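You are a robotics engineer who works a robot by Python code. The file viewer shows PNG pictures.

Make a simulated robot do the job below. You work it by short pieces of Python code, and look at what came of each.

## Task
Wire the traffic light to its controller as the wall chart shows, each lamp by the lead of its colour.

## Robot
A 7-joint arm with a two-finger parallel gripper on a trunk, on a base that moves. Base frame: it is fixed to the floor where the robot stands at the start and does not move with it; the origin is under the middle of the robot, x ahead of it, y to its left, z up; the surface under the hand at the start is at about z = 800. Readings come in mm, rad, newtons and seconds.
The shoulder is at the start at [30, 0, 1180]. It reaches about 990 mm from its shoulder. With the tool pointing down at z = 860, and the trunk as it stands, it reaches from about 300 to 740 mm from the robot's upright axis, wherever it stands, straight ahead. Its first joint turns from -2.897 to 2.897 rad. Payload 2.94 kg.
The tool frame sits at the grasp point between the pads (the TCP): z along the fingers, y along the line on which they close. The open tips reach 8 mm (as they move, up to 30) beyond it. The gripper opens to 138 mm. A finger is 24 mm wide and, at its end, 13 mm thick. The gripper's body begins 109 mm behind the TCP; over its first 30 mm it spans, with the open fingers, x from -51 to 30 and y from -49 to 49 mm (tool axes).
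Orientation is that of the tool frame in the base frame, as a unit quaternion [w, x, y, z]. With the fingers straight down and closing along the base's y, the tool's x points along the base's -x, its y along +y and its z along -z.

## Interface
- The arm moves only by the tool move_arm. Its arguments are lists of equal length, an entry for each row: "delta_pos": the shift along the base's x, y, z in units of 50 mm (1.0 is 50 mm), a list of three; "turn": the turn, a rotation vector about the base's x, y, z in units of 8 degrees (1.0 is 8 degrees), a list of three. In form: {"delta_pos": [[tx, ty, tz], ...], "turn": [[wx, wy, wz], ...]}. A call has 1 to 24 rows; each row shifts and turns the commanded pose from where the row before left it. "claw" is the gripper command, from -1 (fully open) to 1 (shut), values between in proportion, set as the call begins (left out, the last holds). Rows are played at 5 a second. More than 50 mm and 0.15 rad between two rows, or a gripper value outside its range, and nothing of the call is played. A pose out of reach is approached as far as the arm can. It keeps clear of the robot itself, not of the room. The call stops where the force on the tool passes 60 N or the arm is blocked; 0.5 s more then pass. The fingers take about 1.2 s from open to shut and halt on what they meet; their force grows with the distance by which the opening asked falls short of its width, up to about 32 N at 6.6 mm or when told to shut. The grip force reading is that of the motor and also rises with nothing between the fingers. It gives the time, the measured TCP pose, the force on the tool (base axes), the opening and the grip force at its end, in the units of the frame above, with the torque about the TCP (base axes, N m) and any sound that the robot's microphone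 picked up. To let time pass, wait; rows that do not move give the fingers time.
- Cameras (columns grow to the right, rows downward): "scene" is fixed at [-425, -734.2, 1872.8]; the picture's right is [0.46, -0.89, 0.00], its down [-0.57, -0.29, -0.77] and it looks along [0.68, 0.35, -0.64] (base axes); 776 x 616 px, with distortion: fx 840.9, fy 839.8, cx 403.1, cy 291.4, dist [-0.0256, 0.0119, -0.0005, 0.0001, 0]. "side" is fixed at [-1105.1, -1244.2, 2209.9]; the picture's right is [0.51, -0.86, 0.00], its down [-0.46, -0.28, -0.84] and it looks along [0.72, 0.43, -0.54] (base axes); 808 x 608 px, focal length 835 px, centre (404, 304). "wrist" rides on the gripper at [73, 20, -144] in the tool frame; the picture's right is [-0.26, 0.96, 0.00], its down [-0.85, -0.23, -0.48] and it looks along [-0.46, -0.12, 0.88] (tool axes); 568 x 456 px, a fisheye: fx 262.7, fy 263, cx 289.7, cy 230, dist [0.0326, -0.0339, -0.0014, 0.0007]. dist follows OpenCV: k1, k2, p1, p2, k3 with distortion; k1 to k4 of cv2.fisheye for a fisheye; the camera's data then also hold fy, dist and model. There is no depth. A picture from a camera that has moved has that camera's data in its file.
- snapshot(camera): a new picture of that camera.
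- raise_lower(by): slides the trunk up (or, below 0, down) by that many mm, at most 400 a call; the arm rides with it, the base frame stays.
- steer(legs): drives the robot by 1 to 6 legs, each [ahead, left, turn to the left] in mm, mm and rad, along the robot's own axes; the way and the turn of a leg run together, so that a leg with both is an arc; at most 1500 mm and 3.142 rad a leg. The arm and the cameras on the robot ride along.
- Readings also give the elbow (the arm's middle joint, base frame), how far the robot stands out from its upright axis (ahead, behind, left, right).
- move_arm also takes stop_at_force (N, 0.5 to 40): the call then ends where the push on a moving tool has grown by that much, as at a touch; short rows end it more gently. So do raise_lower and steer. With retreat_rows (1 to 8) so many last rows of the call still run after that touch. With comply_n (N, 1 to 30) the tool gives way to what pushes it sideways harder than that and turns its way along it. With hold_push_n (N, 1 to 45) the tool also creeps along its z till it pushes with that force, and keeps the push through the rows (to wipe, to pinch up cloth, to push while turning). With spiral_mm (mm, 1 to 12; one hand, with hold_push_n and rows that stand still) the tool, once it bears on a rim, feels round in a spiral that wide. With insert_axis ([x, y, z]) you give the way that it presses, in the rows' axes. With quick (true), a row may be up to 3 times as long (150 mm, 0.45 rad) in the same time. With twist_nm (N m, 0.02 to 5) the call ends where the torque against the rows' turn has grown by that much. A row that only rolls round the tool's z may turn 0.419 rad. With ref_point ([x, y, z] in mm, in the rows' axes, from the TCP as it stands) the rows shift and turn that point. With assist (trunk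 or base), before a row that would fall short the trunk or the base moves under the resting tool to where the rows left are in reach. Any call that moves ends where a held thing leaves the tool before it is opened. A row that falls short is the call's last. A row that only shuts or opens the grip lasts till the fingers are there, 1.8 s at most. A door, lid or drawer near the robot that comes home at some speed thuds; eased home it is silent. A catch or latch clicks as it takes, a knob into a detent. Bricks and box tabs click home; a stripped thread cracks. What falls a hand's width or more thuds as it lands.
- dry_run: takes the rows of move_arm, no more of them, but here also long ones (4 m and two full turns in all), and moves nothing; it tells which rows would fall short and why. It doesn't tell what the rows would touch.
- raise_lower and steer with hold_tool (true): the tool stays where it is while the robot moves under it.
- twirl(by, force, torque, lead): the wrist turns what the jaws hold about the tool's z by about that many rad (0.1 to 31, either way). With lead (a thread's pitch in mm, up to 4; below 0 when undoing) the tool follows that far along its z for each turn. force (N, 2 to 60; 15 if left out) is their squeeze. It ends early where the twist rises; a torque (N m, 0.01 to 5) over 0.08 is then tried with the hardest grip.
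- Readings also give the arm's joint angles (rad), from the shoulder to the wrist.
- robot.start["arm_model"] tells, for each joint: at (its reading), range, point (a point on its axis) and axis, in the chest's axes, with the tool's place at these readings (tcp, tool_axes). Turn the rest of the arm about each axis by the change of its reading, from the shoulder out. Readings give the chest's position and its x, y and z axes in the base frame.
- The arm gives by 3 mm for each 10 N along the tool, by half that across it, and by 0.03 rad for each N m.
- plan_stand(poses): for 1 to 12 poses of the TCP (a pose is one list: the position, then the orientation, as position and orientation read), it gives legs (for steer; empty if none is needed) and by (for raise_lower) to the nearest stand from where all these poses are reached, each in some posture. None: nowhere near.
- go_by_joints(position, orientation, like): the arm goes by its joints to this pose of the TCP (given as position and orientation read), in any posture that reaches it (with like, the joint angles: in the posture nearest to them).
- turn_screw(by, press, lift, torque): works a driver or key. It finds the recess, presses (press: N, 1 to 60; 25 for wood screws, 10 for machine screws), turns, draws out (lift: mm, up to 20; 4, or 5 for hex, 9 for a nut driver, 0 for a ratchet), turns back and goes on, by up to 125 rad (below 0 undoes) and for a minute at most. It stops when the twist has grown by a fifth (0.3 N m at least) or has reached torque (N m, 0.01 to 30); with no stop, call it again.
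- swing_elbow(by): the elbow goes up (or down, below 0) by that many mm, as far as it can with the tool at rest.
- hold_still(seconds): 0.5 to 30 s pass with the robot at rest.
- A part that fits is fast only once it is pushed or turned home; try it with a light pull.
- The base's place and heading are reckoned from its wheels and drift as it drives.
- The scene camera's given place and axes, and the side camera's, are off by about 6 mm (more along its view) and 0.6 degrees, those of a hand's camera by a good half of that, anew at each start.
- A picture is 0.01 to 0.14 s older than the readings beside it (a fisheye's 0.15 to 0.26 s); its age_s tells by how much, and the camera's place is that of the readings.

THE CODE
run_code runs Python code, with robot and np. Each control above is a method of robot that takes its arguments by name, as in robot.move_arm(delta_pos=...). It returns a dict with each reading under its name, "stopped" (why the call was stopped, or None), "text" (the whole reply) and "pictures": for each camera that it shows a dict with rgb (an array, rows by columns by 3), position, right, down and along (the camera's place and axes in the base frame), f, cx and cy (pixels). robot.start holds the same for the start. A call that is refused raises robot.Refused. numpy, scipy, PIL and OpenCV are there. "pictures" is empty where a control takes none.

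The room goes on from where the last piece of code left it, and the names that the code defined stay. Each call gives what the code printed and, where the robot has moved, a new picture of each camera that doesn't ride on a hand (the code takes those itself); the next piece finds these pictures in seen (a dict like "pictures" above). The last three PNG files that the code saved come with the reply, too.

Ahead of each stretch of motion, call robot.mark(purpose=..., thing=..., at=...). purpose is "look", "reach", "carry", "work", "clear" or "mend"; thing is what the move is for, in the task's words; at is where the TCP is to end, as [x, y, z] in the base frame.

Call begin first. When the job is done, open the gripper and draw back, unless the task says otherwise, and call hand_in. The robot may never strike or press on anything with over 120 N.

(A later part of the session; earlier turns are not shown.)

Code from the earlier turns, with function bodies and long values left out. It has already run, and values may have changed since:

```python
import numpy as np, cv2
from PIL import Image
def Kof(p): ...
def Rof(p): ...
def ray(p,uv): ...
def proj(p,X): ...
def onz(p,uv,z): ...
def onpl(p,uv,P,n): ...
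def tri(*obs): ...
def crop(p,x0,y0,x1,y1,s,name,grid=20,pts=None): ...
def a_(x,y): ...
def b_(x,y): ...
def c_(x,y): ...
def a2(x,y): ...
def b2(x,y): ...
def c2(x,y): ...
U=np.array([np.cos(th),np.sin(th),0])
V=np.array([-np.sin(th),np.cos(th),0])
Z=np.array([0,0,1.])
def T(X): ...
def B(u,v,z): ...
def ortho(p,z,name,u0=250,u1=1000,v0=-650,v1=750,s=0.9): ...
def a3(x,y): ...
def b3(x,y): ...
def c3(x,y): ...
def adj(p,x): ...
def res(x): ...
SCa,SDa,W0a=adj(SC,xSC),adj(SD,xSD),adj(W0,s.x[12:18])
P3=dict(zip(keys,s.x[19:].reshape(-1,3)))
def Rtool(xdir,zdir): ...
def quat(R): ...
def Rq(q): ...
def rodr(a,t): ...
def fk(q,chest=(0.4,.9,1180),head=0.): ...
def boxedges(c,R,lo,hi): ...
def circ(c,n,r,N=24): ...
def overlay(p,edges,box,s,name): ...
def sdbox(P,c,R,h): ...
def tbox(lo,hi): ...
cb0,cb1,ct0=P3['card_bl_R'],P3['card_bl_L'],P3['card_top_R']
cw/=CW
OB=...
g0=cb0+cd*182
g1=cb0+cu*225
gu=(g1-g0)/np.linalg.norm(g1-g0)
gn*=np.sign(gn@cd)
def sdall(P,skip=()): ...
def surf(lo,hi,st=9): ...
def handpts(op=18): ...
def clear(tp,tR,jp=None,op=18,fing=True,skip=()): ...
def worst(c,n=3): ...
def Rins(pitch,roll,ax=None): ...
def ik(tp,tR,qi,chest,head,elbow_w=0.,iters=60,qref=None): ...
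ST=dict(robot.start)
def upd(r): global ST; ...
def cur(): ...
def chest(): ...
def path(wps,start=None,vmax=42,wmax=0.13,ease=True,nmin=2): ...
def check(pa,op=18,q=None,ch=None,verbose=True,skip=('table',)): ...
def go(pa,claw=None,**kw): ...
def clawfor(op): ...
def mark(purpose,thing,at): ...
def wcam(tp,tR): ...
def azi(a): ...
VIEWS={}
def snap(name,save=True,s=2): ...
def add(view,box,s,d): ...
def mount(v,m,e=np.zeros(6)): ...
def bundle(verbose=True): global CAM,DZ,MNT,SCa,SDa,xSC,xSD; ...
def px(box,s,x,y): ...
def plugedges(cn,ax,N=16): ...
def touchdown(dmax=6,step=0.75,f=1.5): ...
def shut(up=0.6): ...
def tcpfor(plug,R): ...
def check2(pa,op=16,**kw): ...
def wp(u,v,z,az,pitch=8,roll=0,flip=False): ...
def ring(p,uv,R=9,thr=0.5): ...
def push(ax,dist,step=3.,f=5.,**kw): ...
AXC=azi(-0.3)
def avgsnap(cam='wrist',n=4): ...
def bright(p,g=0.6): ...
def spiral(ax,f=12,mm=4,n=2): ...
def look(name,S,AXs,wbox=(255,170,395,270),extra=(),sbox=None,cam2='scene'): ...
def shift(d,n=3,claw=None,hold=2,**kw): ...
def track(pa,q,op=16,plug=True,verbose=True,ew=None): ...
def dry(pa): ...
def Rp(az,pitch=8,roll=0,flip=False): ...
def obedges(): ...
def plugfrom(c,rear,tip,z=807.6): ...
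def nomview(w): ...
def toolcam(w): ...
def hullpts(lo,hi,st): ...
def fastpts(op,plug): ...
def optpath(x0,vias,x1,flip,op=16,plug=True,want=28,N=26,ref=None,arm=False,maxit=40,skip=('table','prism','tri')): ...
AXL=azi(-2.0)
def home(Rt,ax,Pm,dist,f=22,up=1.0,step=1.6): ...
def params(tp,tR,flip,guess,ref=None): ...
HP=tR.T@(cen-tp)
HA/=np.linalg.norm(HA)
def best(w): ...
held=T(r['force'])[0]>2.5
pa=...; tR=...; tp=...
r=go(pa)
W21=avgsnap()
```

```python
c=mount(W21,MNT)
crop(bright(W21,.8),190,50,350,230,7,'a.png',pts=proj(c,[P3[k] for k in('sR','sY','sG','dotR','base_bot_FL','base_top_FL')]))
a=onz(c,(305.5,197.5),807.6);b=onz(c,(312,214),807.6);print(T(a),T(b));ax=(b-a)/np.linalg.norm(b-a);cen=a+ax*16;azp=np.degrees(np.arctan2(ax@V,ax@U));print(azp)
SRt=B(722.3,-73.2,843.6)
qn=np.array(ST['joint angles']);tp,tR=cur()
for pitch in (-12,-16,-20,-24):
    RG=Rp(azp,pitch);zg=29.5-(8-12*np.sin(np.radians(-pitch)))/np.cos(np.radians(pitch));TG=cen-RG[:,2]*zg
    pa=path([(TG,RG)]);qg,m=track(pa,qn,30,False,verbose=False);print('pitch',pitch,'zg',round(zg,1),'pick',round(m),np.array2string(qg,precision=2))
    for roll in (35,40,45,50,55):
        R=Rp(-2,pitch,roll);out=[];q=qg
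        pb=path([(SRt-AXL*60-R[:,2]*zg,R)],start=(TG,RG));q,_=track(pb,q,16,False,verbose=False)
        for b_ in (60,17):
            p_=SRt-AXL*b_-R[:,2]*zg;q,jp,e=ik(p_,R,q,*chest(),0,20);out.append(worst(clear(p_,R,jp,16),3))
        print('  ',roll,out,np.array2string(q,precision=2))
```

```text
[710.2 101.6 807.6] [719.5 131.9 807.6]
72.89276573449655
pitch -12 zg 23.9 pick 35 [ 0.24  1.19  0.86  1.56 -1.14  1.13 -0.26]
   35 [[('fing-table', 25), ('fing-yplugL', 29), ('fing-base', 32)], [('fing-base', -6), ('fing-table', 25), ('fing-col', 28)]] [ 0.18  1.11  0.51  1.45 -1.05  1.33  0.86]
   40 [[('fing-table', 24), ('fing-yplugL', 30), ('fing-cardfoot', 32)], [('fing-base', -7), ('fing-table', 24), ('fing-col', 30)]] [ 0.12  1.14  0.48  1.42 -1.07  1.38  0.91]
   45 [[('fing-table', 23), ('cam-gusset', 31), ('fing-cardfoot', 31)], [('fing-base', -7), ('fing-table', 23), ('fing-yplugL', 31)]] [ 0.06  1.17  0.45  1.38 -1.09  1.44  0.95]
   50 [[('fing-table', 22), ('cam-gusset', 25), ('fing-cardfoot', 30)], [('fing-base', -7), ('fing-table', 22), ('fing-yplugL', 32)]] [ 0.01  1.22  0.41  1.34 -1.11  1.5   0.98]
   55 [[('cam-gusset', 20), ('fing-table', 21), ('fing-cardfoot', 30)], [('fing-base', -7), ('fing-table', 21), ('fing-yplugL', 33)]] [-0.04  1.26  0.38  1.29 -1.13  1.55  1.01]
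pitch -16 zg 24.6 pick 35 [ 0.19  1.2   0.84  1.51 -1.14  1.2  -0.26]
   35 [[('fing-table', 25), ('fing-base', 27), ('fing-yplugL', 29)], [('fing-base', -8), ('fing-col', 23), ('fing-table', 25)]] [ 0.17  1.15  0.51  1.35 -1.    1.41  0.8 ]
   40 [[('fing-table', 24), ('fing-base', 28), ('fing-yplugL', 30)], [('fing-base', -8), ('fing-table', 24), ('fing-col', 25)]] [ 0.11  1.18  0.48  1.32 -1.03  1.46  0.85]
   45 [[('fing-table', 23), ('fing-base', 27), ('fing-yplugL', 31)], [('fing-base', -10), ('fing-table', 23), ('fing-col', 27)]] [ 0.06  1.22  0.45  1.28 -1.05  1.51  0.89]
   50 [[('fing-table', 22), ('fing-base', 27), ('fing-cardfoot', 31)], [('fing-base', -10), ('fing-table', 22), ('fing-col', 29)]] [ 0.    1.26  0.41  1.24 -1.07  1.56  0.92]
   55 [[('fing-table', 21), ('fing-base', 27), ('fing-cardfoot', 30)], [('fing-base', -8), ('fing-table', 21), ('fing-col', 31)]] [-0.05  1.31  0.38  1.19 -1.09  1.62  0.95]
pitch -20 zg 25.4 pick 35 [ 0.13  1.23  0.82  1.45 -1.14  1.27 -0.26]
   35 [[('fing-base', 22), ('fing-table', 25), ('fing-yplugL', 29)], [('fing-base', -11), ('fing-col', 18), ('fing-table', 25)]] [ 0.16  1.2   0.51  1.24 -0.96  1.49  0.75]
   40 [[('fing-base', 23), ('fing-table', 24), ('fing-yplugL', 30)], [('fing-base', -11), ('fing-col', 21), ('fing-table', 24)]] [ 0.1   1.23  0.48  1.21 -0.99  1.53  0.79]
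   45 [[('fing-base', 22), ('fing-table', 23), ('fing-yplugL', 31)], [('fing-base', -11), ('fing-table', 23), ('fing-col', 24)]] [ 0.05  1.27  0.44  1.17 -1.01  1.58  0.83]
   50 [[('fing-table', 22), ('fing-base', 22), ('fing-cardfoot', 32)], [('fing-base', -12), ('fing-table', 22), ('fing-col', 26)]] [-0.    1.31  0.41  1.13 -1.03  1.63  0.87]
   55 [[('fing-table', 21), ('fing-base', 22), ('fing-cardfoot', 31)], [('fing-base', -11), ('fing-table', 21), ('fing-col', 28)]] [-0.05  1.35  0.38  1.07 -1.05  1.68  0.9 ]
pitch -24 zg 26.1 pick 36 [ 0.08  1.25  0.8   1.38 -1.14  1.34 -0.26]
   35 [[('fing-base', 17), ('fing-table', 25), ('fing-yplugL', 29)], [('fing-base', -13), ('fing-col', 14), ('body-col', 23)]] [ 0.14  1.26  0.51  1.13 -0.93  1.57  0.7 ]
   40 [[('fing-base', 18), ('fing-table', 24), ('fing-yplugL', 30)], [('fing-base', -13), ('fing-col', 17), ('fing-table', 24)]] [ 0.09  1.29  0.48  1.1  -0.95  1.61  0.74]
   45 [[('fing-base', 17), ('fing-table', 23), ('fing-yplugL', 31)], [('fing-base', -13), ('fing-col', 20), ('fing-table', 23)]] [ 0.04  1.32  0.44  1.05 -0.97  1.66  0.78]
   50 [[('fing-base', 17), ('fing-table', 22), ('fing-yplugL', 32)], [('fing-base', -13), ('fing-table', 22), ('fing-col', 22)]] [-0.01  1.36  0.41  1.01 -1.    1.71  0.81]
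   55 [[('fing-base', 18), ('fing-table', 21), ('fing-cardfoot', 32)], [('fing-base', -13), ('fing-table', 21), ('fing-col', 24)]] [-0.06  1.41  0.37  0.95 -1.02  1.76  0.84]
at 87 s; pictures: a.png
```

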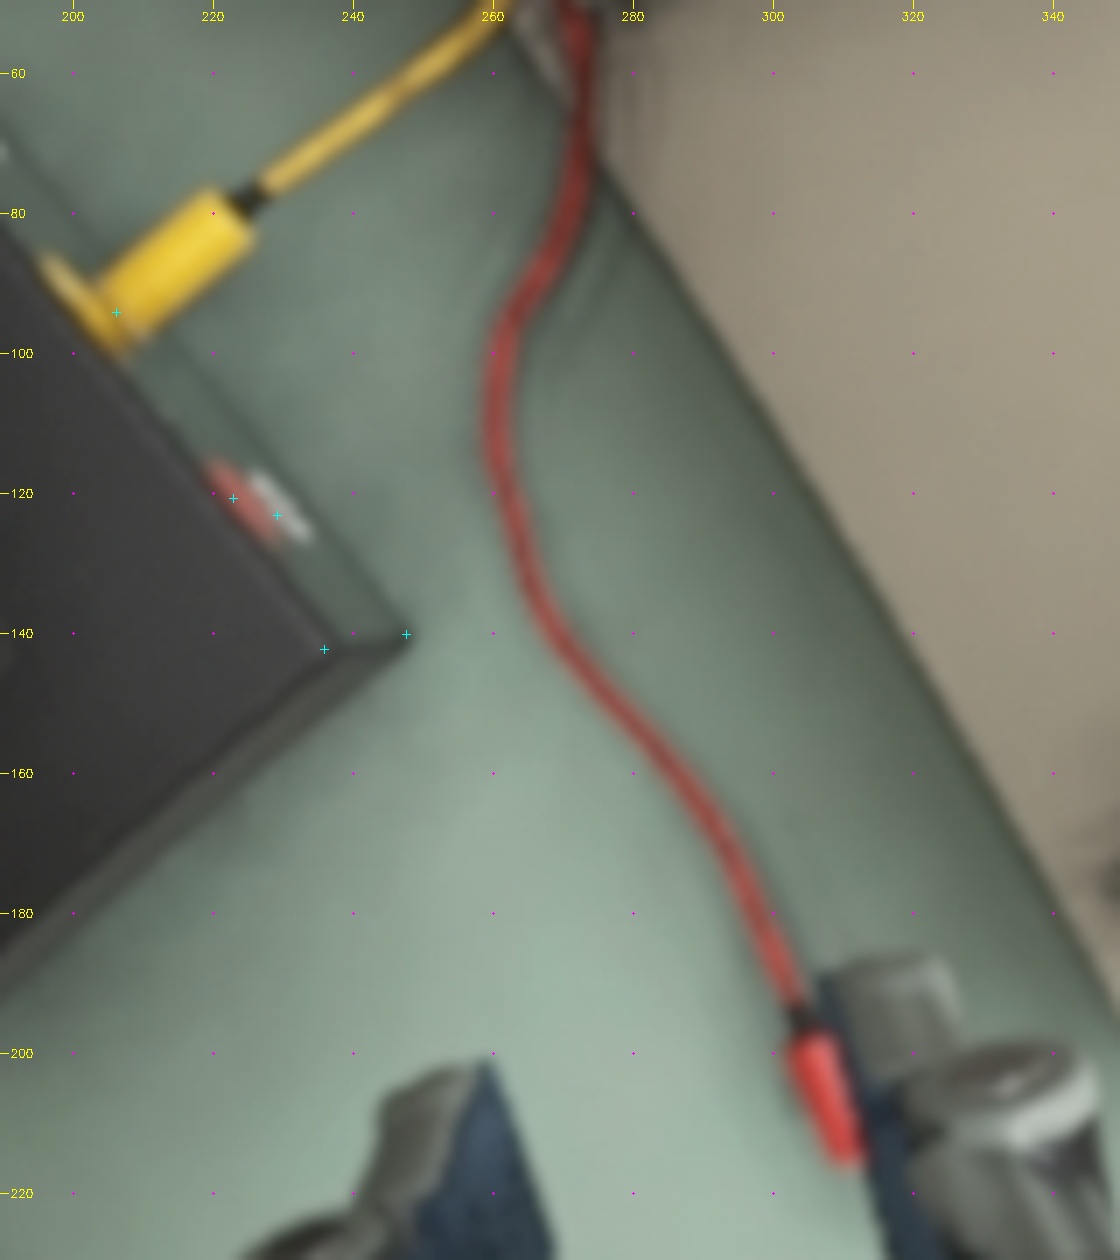

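```python
for flip in (False,True):
  for pitch in (-9,-6,-3,0,3,6):
    RG=Rp(azp,pitch,0,flip);zg=29.5-(8-12*np.sin(np.radians(abs(pitch))))/np.cos(np.radians(pitch));off=5
    TG=cen-ax*off-RG[:,2]*zg
    wl=[(TG,RG)] if not flip else [(tp,Rp(-20,0)),(TG,RG)]
    pa=path(wl);qg,m=track(pa,qn,30,False,verbose=False);s='flip %d pitch %3d pick %d j7 %.2f|'%(flip,pitch,m,qg[6])
    for roll in (15,20,25,30,35,40):
        R=Rp(-2,pitch,roll,flip);q=qg
        pb=path([(SRt-AXL*(60+off)-R[:,2]*zg,R)],start=(TG,RG));q,_=track(pb,q,16,False,verbose=False);cl={};fb=99
        for b_ in (56,17):
            p_=SRt-AXL*(b_+off)-R[:,2]*zg;q,jp,e=ik(p_,R,q,*chest(),0,20);d=clear(p_,R,jp,16,skip=('table',));fb=min(fb,d.pop('fing-base'))
            for k,v in d.items(): cl[k]=min(cl.get(k,1e9),v)
        w=worst(cl,1)[0];s+=' %d:%s %d%s'%(roll,w[0],w[1],'!' if e>1 else '')
    print(s,'| fing-base %.1f j7 %.2f'%(fb,q[6]))
```

```text
flip 0 pitch  -9 pick 34 j7 -0.27| 15:body-visor -6 20:body-visor 6 25:body-col 15 30:body-col 23 35:fing-yplugL 29 40:cam-gusset 25 | fing-base -1.0 j7 0.96
flip 0 pitch  -6 pick 34 j7 -0.28| 15:body-visor -5 20:body-visor 7 25:cam-card 16 30:cam-card 19 35:cam-gusset 20 40:cam-gusset 15 | fing-base 1.1 j7 1.01
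flip 0 pitch  -3 pick 34 j7 -0.30| 15:body-visor 0 20:cam-card 6 25:cam-card 9 30:cam-card 13 35:cam-gusset 10 40:cam-gusset 5 | fing-base 3.8 j7 1.06
flip 0 pitch   0 pick 34 j7 -0.31| 15:cam-card -2 20:cam-card 1 25:cam-card 3 30:cam-gusset 5 35:cam-gusset 0 40:cam-gusset -4 | fing-base 6.4 j7 1.12
flip 0 pitch   3 pick 34 j7 -0.33| 15:cam-card -8 20:cam-card -5 25:cam-card -3 30:cam-gusset -5 35:cam-gusset -9 40:cam-gusset -14 | fing-base 7.8 j7 1.18
flip 0 pitch   6 pick 34 j7 -0.35| 15:cam-card -13 20:cam-card -11 25:cam-gusset -11 30:cam-gusset -14 35:cam-gusset -19 40:cam-gusset -23 | fing-base 9.4 j7 1.24
flip 1 pitch  -9 pick 34 j7 2.56| 15:body-visor -6 20:body-visor 6 25:body-col 14 30:body-col 23 35:fing-yplugL 29 40:fore-card 25 | fing-base -1.0 j7 3.00
flip 1 pitch  -6 pick 34 j7 2.52| 15:body-visor -5 20:body-visor 7 25:body-visor 19 30:body-col 27 35:fing-yplugL 29 40:fore-card 20 | fing-base 1.1 j7 3.00
flip 1 pitch  -3 pick 34 j7 2.48| 15:body-visor -1 20:body-visor 8 25:body-visor 20 30:fing-yplugL 29 35:fing-yplugL 29 40:fore-card 14 | fing-base 3.8 j7 3.00
flip 1 pitch   0 pick 34 j7 2.42| 15:cam-col 2 20:body-visor 11 25:body-visor 21 30:wrist-card 27 35:wrist-card 20 40:fore-card 7 | fing-base 6.4 j7 3.00
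flip 1 pitch   3 pick 34 j7 2.36| 15:cam-col 3 20:body-visor 16 25:wrist-card 22 30:wrist-card 15 35:wrist-card 6 40:fore-card -2 | fing-base 7.8 j7 3.00
flip 1 pitch   6 pick 34 j7 2.30| 15:cam-col 4 20:wrist-card 11 25:wrist-card 9 30:wrist-card 3 35:wrist-card -8 40:wrist-card -16 | fing-base 9.4 j7 3.00
at 87 s; pictures: none, as the robot has not moved
```

```python
gL=onz(CAM['w10'],px((110,10),3,385,258),803);gR=onz(SCa,a_(368,548),803);print(T(gL),T(gR))
OB.pop('gusset',None)
for nm,g in (('gusL',gL),('gusR',gR)):
    w=(g-cb0)@cw;OB[nm]=((g0+g1)/2+cw*w-gn*40,np.c_[cw,gu,gn],np.array([4,np.linalg.norm(g1-g0)/2,42]))
PITCH=-5;off=6.5
RG=Rp(azp,PITCH);zg=22.6;TG=cen-ax*off-RG[:,2]*zg
pa=path([(B(708,100,985),Rp(azp-2,-6)),(TG-RG[:,2]*50,RG)]);q,m=track(pa,qn,34,False,verbose=1);print(m)
for roll in (32,36,40,44):
    R=Rp(-2,PITCH,roll);pb=path([(SRt-AXL*(60+off)-R[:,2]*zg,R)],start=(TG,RG));q2,_=track(pb,q,16,False,verbose=False);o=[]
    for b_ in (58,17):
        p_=SRt-AXL*(b_+off)-R[:,2]*zg;q2,jp,e=ik(p_,R,q2,*chest(),0,20);o.append(worst(clear(p_,R,jp,16,skip=('table',)),3))
    print(roll,o)
if m>25:
    mark('reach','red lead',pa['P'][-1]);r=go(pa)
    W22=avgsnap();VIEWS['w22']=W22;c=mount(W22,MNT)
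    overlay(bright(c,.6),plugedges(cen,ax),(220,120,380,270),7,'a.png')
```

```text
[631.6 118.1 803. ] [ 599.3 -132.7  803. ]
7 [715. 117. 880.] [('cam-card', 56), ('fing-cardfoot', 57), ('body-card', 57)] q [ 0.38  1.08  0.95  1.67 -1.08  1.06 -0.32] 
52.76309980770536
32 [[('cam-card', 15), ('fing-cardfoot', 29), ('fing-yplugL', 29)], [('fing-base', 3), ('fing-yplugL', 29), ('fing-visor', 34)]]
36 [[('cam-card', 19), ('fing-cardfoot', 28), ('fing-yplugL', 30)], [('fing-base', 4), ('fing-yplugL', 29), ('fing-visor', 39)]]
40 [[('cam-card', 23), ('fing-cardfoot', 27), ('fing-yplugL', 30)], [('fing-base', 4), ('fing-yplugL', 30), ('fing-col', 42)]]
44 [[('fing-cardfoot', 27), ('cam-card', 27), ('cam-gusL', 28)], [('fing-base', 4), ('fing-yplugL', 31), ('fing-col', 43)]]
stopped None | T [713.5 117.2 880.8] err [-1.3  0.5  0.9] rot [ 0.2 -0.2 -0.1] F [-0.8  0.5  0.2] open 33.6 0.0 q [0.386, 1.079, 0.958, 1.682, -1.084, 1.058, -0.309] chest [178.2, -26.0, 1180.2]
["joints allow a turn about the tool's z of: [4.712, -2.793]"]
at 89 s; pictures: scene, side, a.png
```

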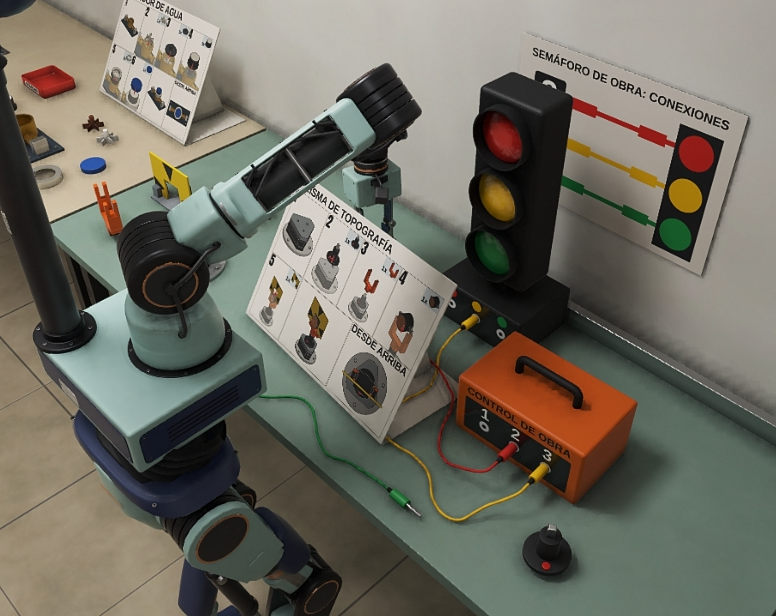

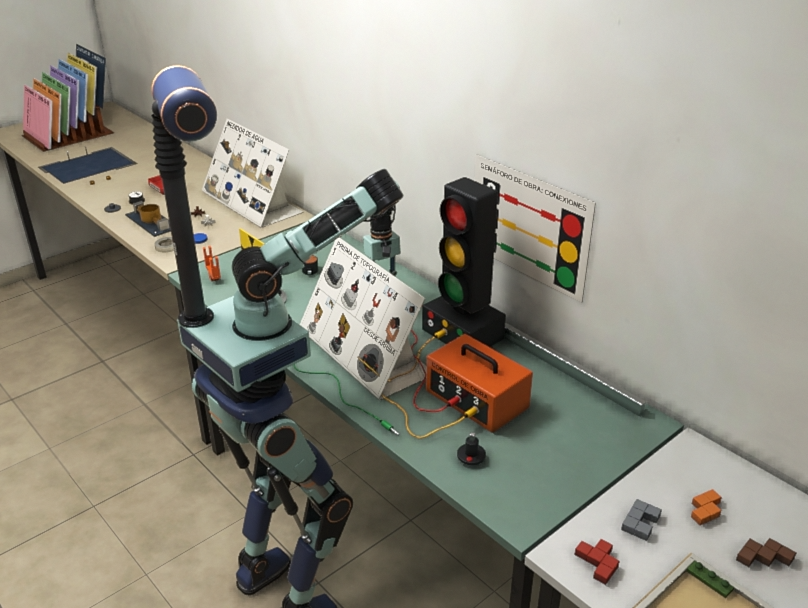

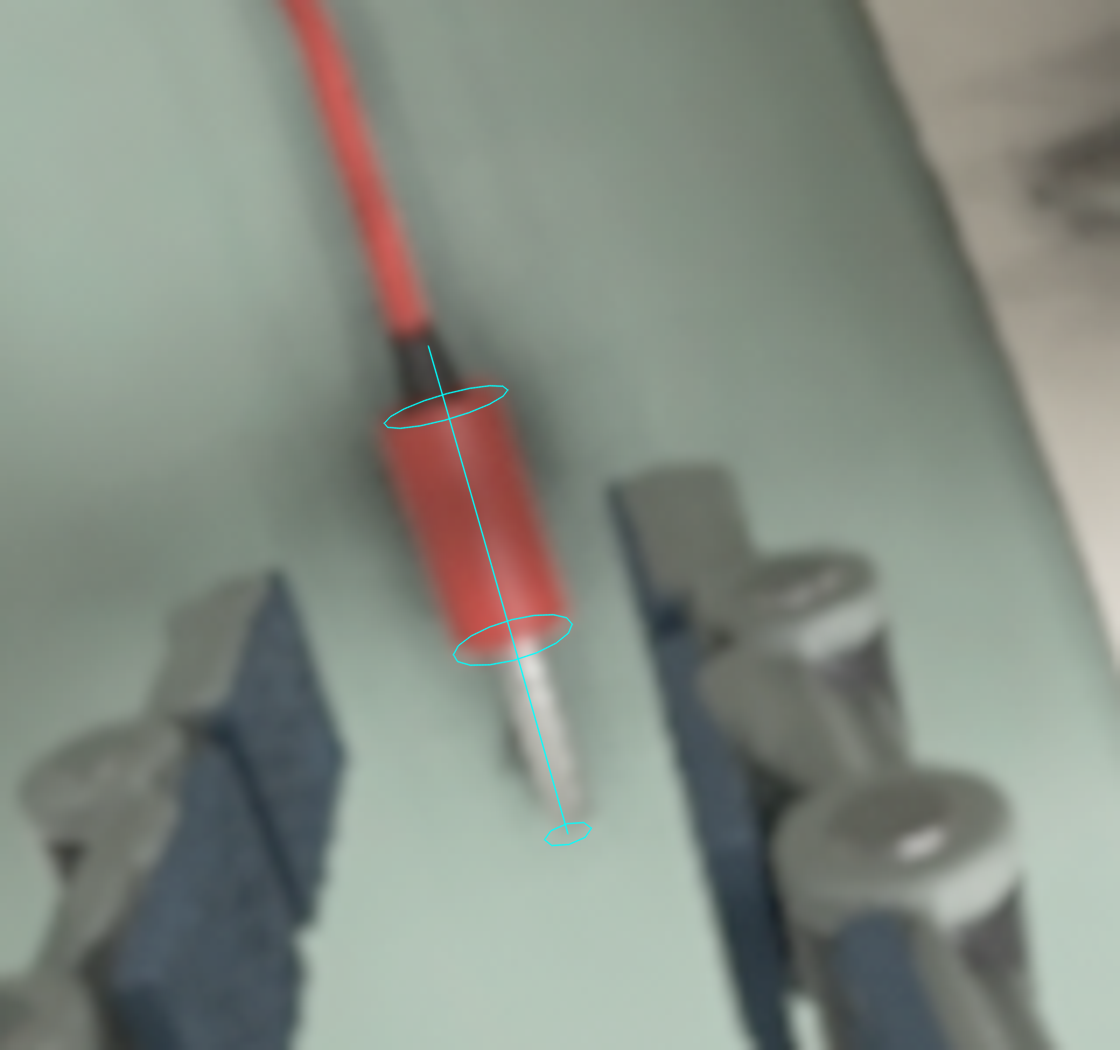

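```python
cen=onz(c,px((220,120),7,476,521),807.6);tip=onz(c,px((220,120),7,567,826),807.6);ax=(tip-cen)/np.linalg.norm(tip-cen)
azp=np.degrees(np.arctan2(ax@V,ax@U));print(T(cen),azp)
RG=Rp(azp,PITCH);TG=cen-ax*off-RG[:,2]*zg
mark('reach','red lead',TG)
pa=path([(TG+Z*2.5,RG)],start=nomview(W22),vmax=18);r=go(pa,claw=clawfor(27))
r=touchdown(7,0.7,2.5)
if r['stopped']:
    r=shut(0.3)
    W23=avgsnap();VIEWS['w23']=W23;tp,tR=best(W23)
    HP=tR.T@(cen-tp);print(HP);HP[1]=0;HA=tR.T@ax;HA[1]=0;HA/=np.linalg.norm(HA);print(HP,np.array2string(HA,precision=3))
    overlay(bright(toolcam(W23),.6),plugedges(HP,HA),(220,150,360,290),7,'a.png')
```

```text
[715.  116.3 807.6] 73.55577393912867
stopped None | T [711.9 112.3 832.7] err [-1.8  0.4  0.1] rot [ 0.1 -0.1  0.3] F [ 0.6  0.3 -0.9] open 26.5 0.0 q [0.36, 1.147, 0.881, 1.677, -1.145, 0.981, -0.298] chest [178.2, -26.1, 1180.2]
["joints allow a turn about the tool's z of: [4.887, -2.793]"]
stopped in row 7: the force on the tool changed by as much as was asked; the commanded pose now lies on the row's line, as far along as the tool got [711.7 111.9 830.4] [-0.2 -0.5  0.7]
None [712.1 111.6 830.4] [0.3 0.6 0.4] 16.0 31.7
[-7.3 -1.  22.5]
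[-7.3  0.  22.5] [-0.997  0.    -0.083]
at 93 s; pictures: scene, side, a.png
```

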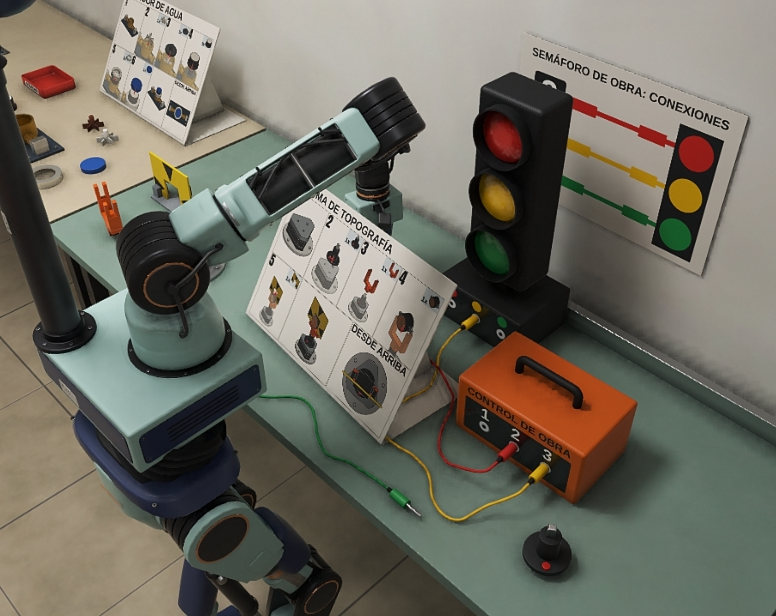

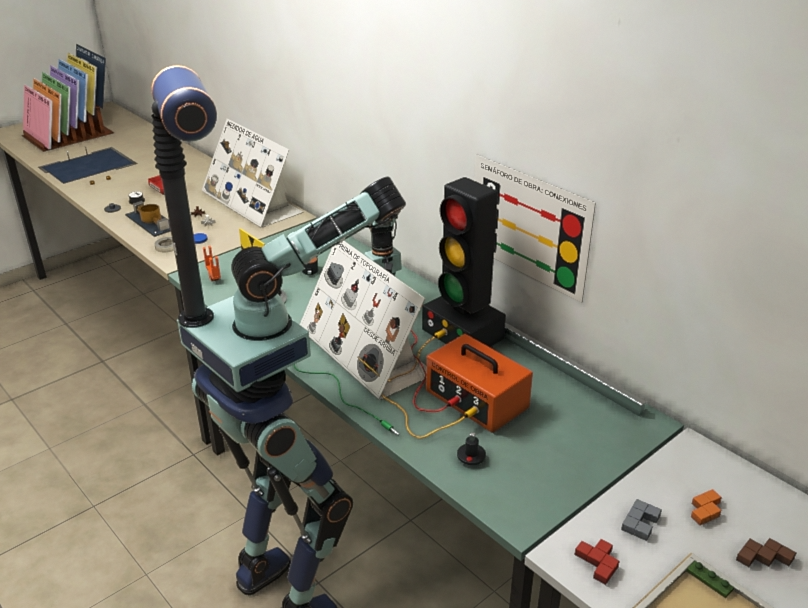

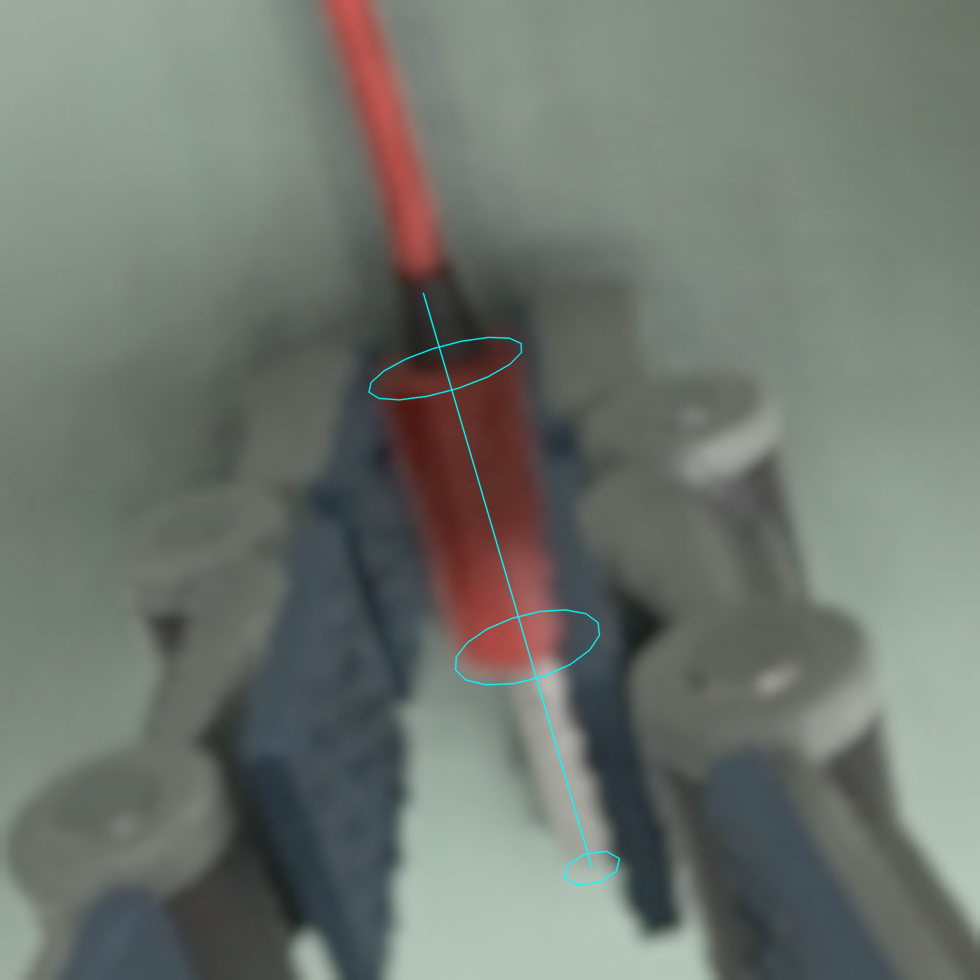

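```python
pit=np.degrees(np.arcsin(HA[2]));ROLL=42
SRm=B(722,-71.3,844.0)
x0=params(tp,tR,False,[azp,pit,0]);x1=np.r_[T(SRm-AXL*(45+11)),-2,pit+.5,ROLL];print(x0,x1)
wps,vv=optpath(x0,[(705,85,850,62,-7,8),(685,20,862,40,-10,22),(668,-40,858,15,-9,36)],x1,False,want=28)
pa=path(wps,start=(tp,tR),vmax=26,wmax=.11);q,m=track(pa,np.array(ST['joint angles']));print(m);dry(pa)
```

```text
[714.  116.5 807.6  73.8  -4.8   0.1] [666.  -69.3 844.   -2.   -4.3  42. ]
cost 63.457654987457744 vias [[713.0, 67.0, 858.0, 45.0, -15.0, 8.0], [690.0, 21.0, 852.0, 19.0, -21.0, 19.0], [652.0, -25.0, 853.0, -3.0, -21.0, 33.0]]
0 [712. 111. 831.] [('fing-cardfoot', 40), ('fing-gusL', 51), ('plug-cardfoot', 55)] q [ 0.36  1.15  0.88  1.67 -1.14  0.98 -0.31] 
1 [712. 107. 838.] [('fing-cardfoot', 41), ('fing-gusL', 54), ('plug-cardfoot', 56)] q [ 0.35  1.13  0.87  1.67 -1.14  0.99 -0.25] 
2 [712.  98. 850.] [('fing-cardfoot', 44), ('cam-card', 57), ('fing-gusL', 58)] q [ 0.34  1.1   0.86  1.67 -1.12  1.03 -0.16] 
3 [712.  90. 861.] [('cam-card', 47), ('fing-cardfoot', 50), ('body-card', 60)] q [ 0.32  1.07  0.84  1.66 -1.09  1.06 -0.07] 
4 [712.  82. 871.] [('cam-card', 39), ('fing-cardfoot', 56), ('body-card', 59)] q [ 0.3   1.05  0.83  1.65 -1.07  1.1   0.01] 
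5 [711.  74. 878.] [('cam-card', 34), ('body-card', 61), ('fing-cardfoot', 61)] q [ 0.29  1.04  0.81  1.63 -1.04  1.14  0.09] 
6 [709.  65. 883.] [('cam-card', 31), ('fing-cardfoot', 64), ('body-card', 64)] q [ 0.27  1.03  0.78  1.61 -1.02  1.18  0.17] 
7 [707.  57. 883.] [('cam-card', 29), ('fing-cardfoot', 63), ('fing-base', 64)] q [ 0.25  1.03  0.75  1.59 -1.    1.21  0.25] 
8 [703.  49. 882.] [('cam-card', 28), ('fing-base', 58), ('fing-cardfoot', 60)] q [ 0.23  1.04  0.72  1.57 -0.99  1.24  0.33] 
9 [698.  40. 879.] [('cam-card', 28), ('fing-base', 53), ('fing-cardfoot', 56)] q [ 0.21  1.05  0.7   1.55 -0.97  1.27  0.42] 
10 [693.  32. 876.] [('cam-card', 29), ('fing-base', 47), ('fing-cardfoot', 51)] q [ 0.19  1.06  0.67  1.53 -0.95  1.29  0.5 ] 
11 [686.  25. 874.] [('cam-card', 31), ('fing-base', 40), ('fing-cardfoot', 46)] q [ 0.18  1.07  0.64  1.51 -0.93  1.32  0.58] 
12 [678.  17. 873.] [('cam-card', 33), ('fing-base', 37), ('fing-cardfoot', 42)] q [ 0.17  1.08  0.61  1.5  -0.9   1.36  0.66] 
13 [669.   8. 873.] [('plug-base', 34), ('cam-card', 35), ('fing-cardfoot', 39)] q [ 0.16  1.08  0.59  1.48 -0.88  1.39  0.74] 
14 [661.  -2. 873.] [('plug-base', 28), ('fing-cardfoot', 36), ('cam-card', 37)] q [ 0.15  1.09  0.56  1.48 -0.86  1.41  0.82] 
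15 [653. -16. 872.] [('plug-base', 30), ('fing-cardfoot', 34), ('cam-card', 38)] q [ 0.14  1.08  0.52  1.5  -0.87  1.41  0.91] 
16 [653. -31. 869.] [('plug-base', 27), ('fing-cardfoot', 31), ('cam-card', 34)] q [ 0.12  1.05  0.48  1.58 -0.95  1.35  1.  ] 
17 [656. -42. 866.] [('plug-base', 20), ('fing-cardfoot', 28), ('cam-card', 29)] q [ 0.09  1.02  0.45  1.67 -1.04  1.28  1.06] 
18 [659. -50. 863.] [('plug-base', 14), ('cam-card', 25), ('fing-cardfoot', 27)] q [ 0.08  1.    0.42  1.73 -1.12  1.22  1.12] 
19 [661. -54. 861.] [('plug-base', 12), ('cam-card', 23), ('fing-cardfoot', 28)] q [ 0.07  0.99  0.41  1.76 -1.16  1.2   1.15] 
11.76903729479237
every row is in reach
at 93 s; pictures: scene, side
```

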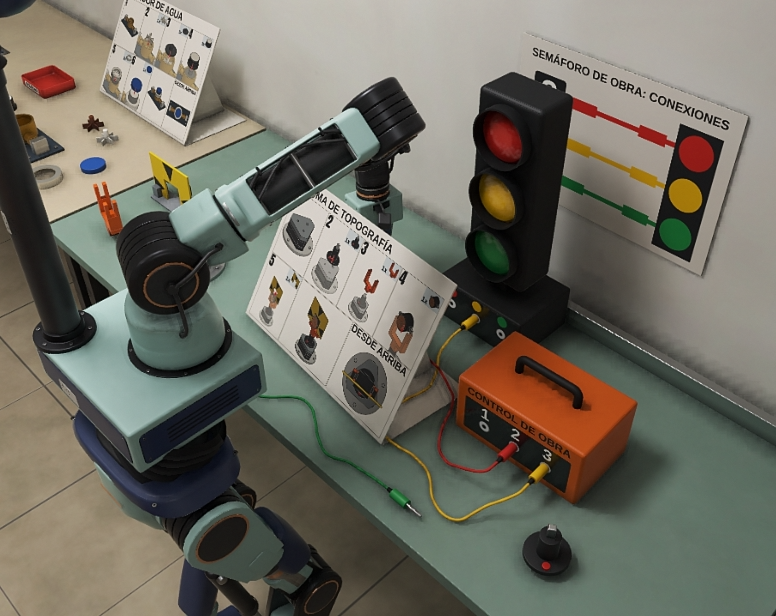

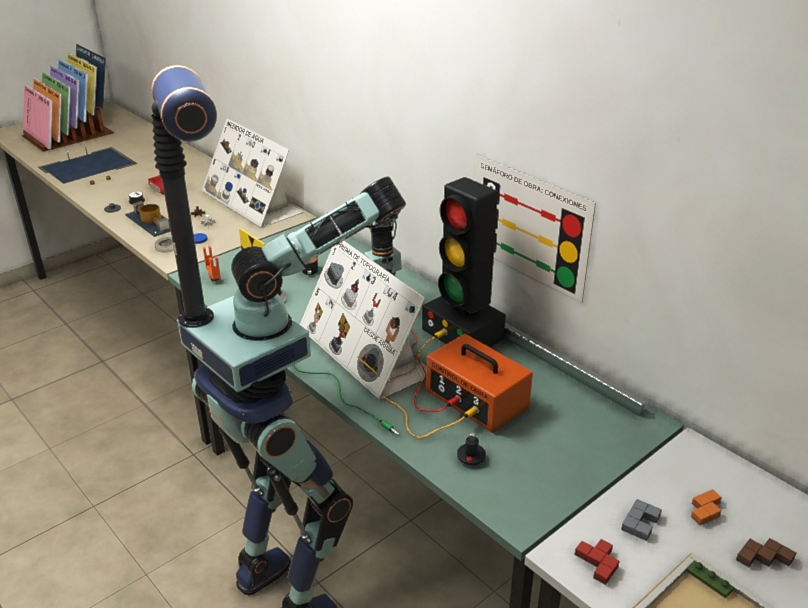

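```python
mark('carry','red lead',pa['P'][-1]);r=go(pa)
SRc=B(722,-72.4,841.3)
c,sc=look('w24',SRc,AXL,wbox=(240,180,380,320),extra=(P3['sY'],),cam2='side')
Image.fromarray(bright(VIEWS['w24'],.7)['rgb']).resize((1136,912),Image.BICUBIC).save('c.png')
print(T(nomview(VIEWS['w24'])[0]))
```

```text
stopped None | T [659.7 -53.5 861.5] err [-1.3  0.3  0.4] rot [ 0.2 -0.1 -0.3] F [ 0.6 -0.2 -0.7] open 15.4 32.2 q [0.065, 0.988, 0.403, 1.77, -1.155, 1.19, 1.15] chest [179.6, -26.6, 1180.6]
["joints allow a turn about the tool's z of: [3.491, -4.189]"]
tip [709.6 -70.6 844.7] axis [99.9 -3.5  0.8] socket [722.  -72.4 841.3]
[660.7 -53.2 862.1]
at 97 s; pictures: scene, side, b.png, a.png, c.png
```

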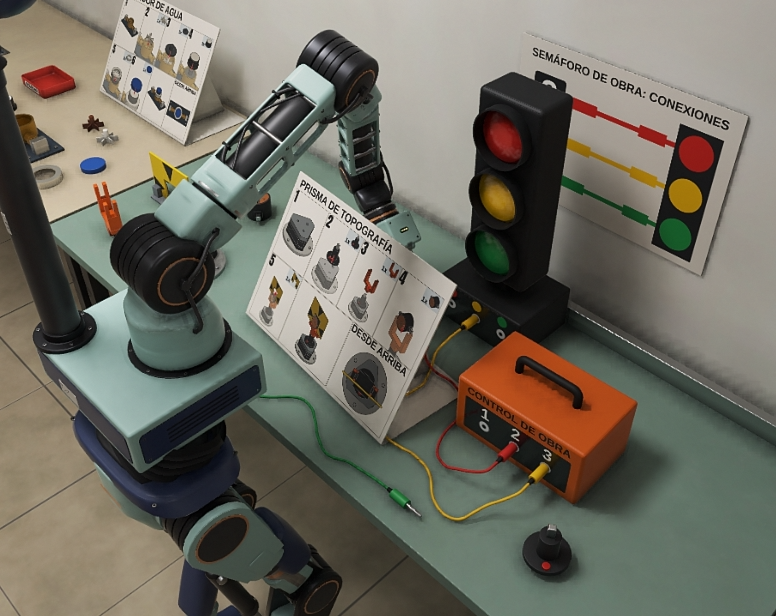

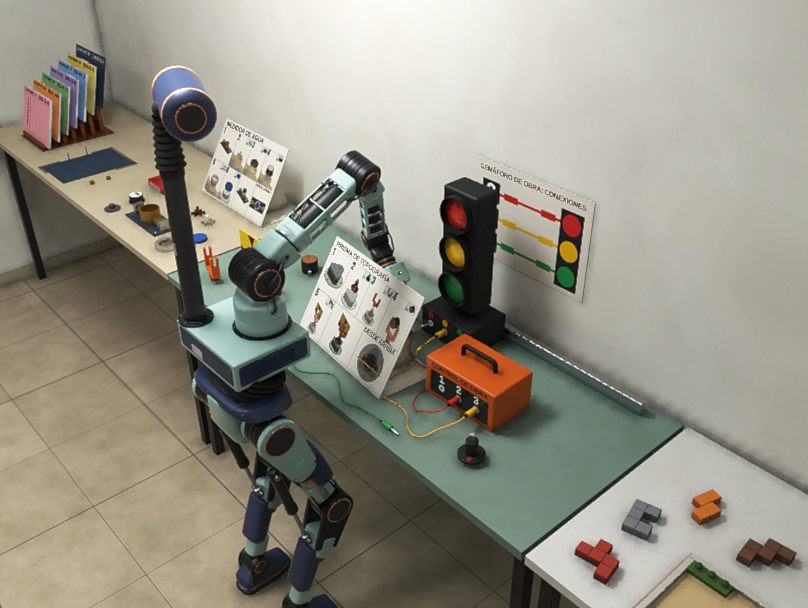

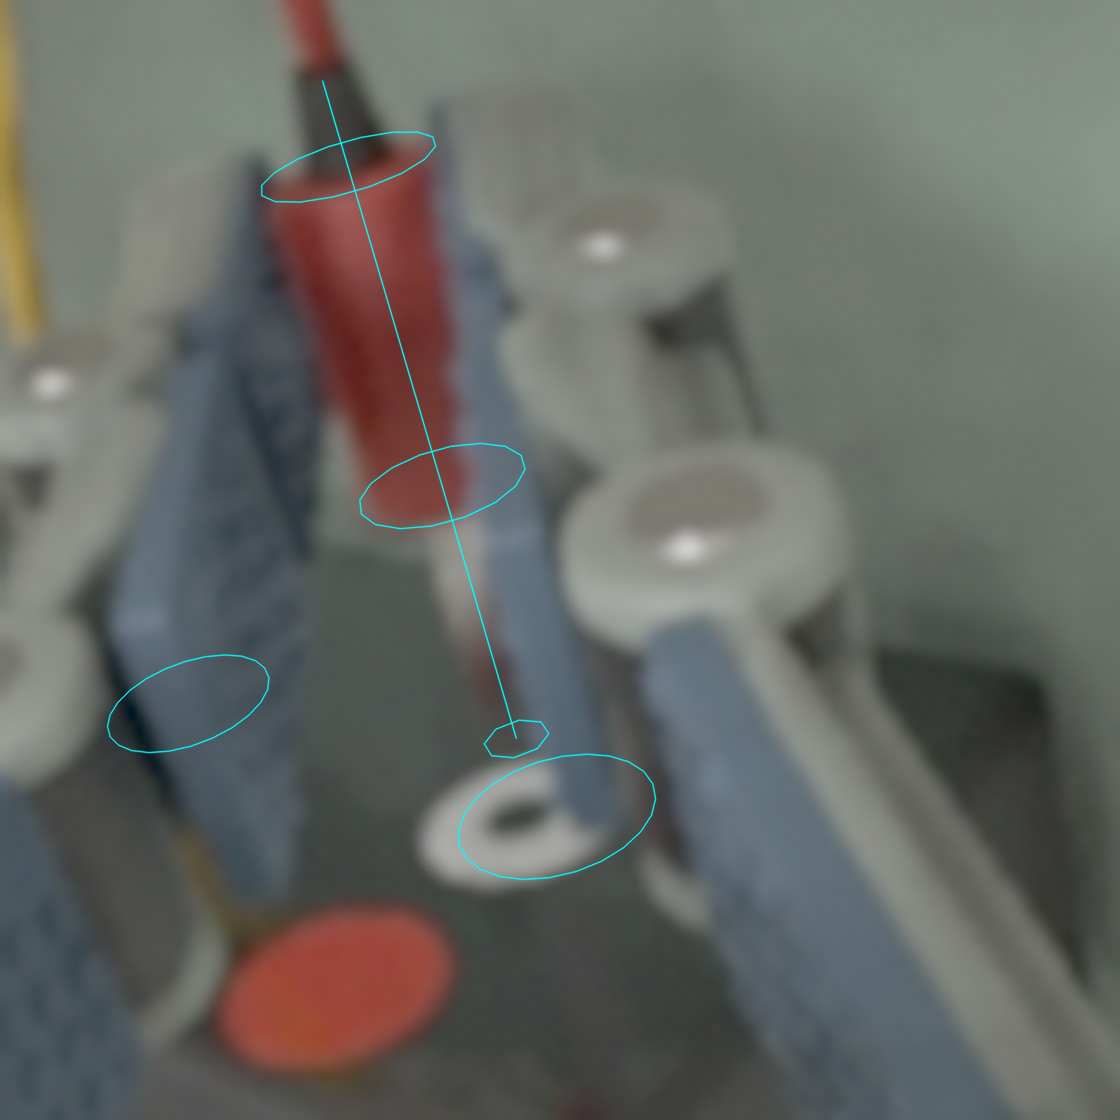

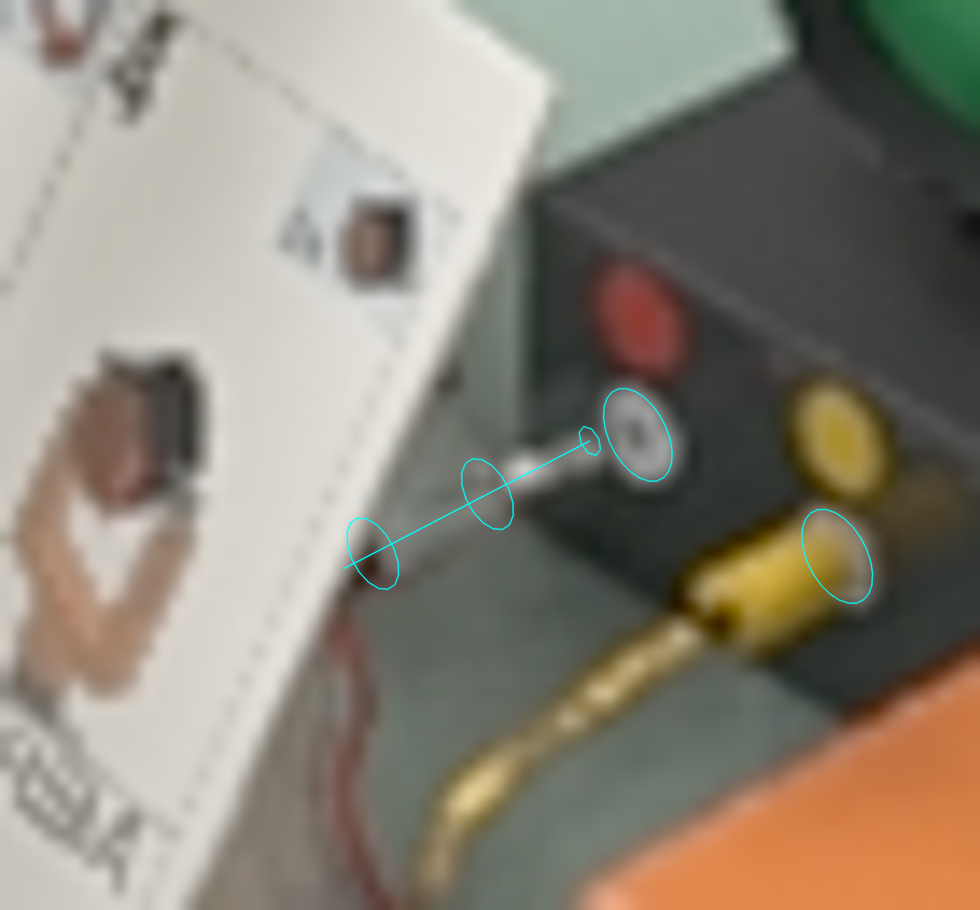

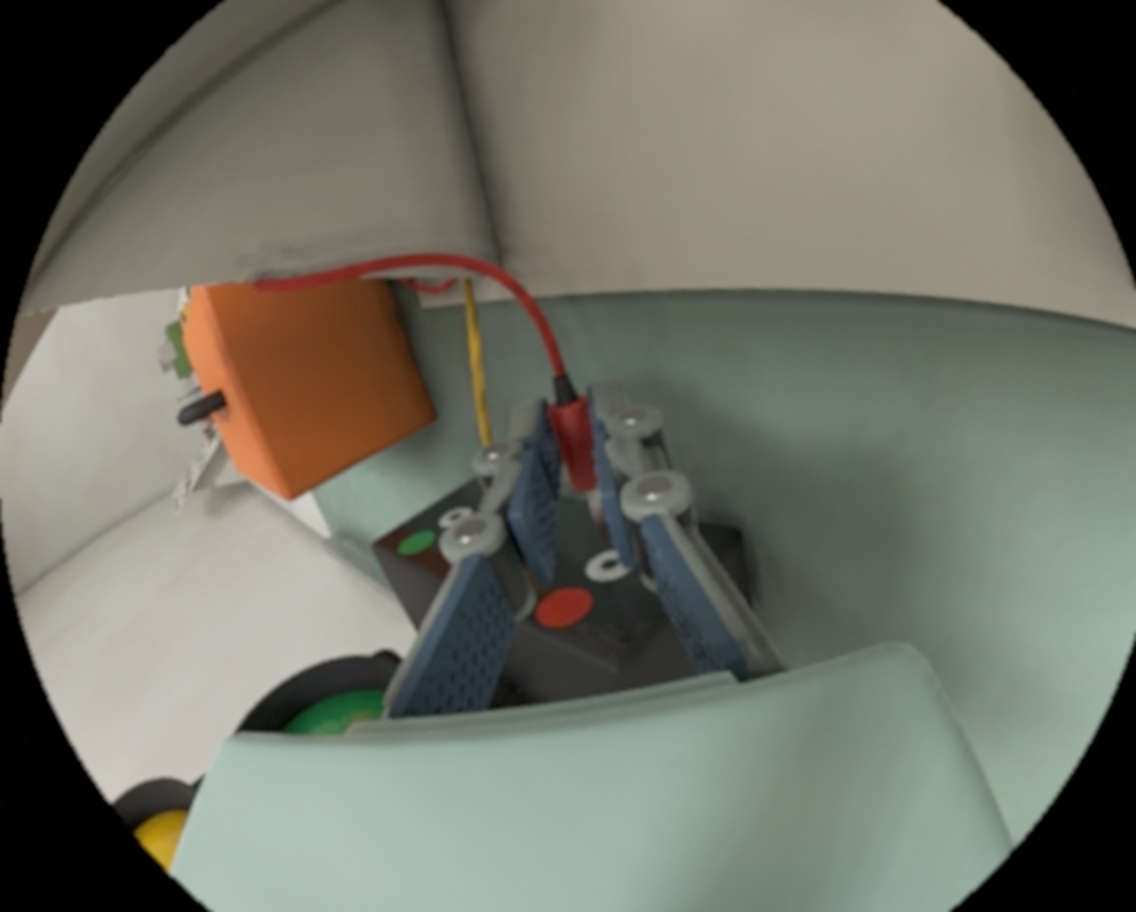

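```python
tp,tR=cur();mark('work','red lead',tp+AXL*40)
d0=(AXL*6+Z*0.7-V*1.8)/50;d=AXL*2.5/50
r=upd(robot.move_arm(delta_pos=[(d0/2).tolist()]*2+[d.tolist()]*8,turn=[[0,0,0]]*10,stop_at_force=6))
tp,tR=cur();print(r['stopped'],T(tp+tR@(HP+45*HA)),T(r['force']),r['torque'])
```

```text
None [735.6 -74.8 844. ] [-2.9 -1.7  0. ] [0.0, 0.09, -0.1]
at 100 s; pictures: scene, side
```

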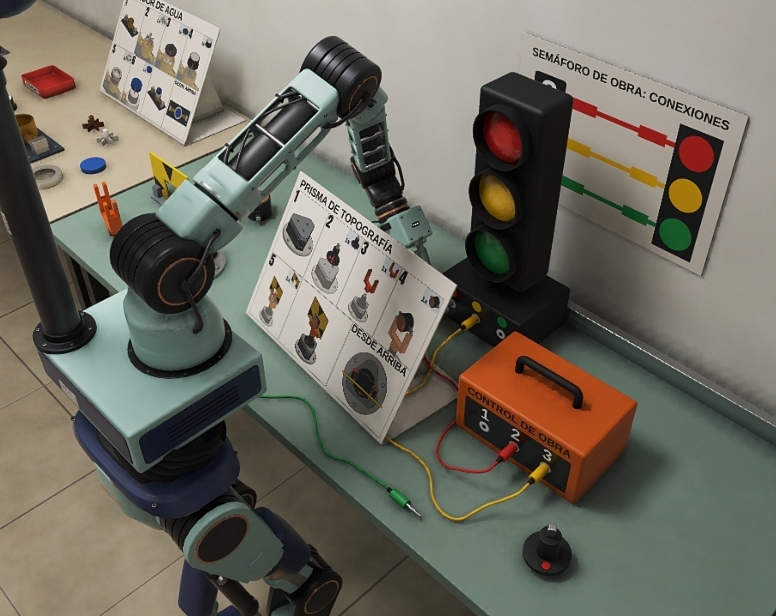

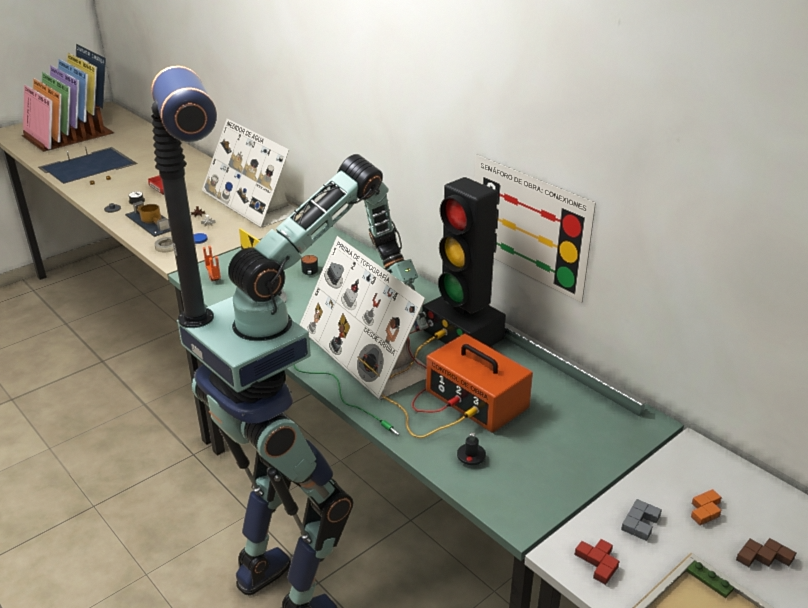

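```python
tp,tR=cur();a_in=AXL-V*0.02;a_in/=np.linalg.norm(a_in)
r=home(rodr(tR[:,1],np.radians(-1.2))@tR,a_in,tp+tR@(HP+HA*31),26,f=20,up=0,step=2.0)
if 'snap' in r['text']:
    f=T(r['force'])[0];mark('work','red lead',cur()[0]-AXL*1)
    r=shift(-AXL*(0.62*(4-f)),2)
```

```text
stopped in row 13: the force on the tool changed by as much as was asked; the commanded pose now lies on the row's line, as far along as the tool got | tip [750.3 -75.8 845. ] axis [100.   -2.9   0.6] F [-4.7  0.2  0.2] Tq [-0.01, 0.09, -0.16] ['heard: snap']
None | tcp [699.9 -59.1 861.4] tip [750.2 -75.7 845.3] F [ 4.5 -2.5 -1. ] ['mean force: [4.38, -3.14, -1.31]'] open 15.4
at 104 s; pictures: scene, side
```

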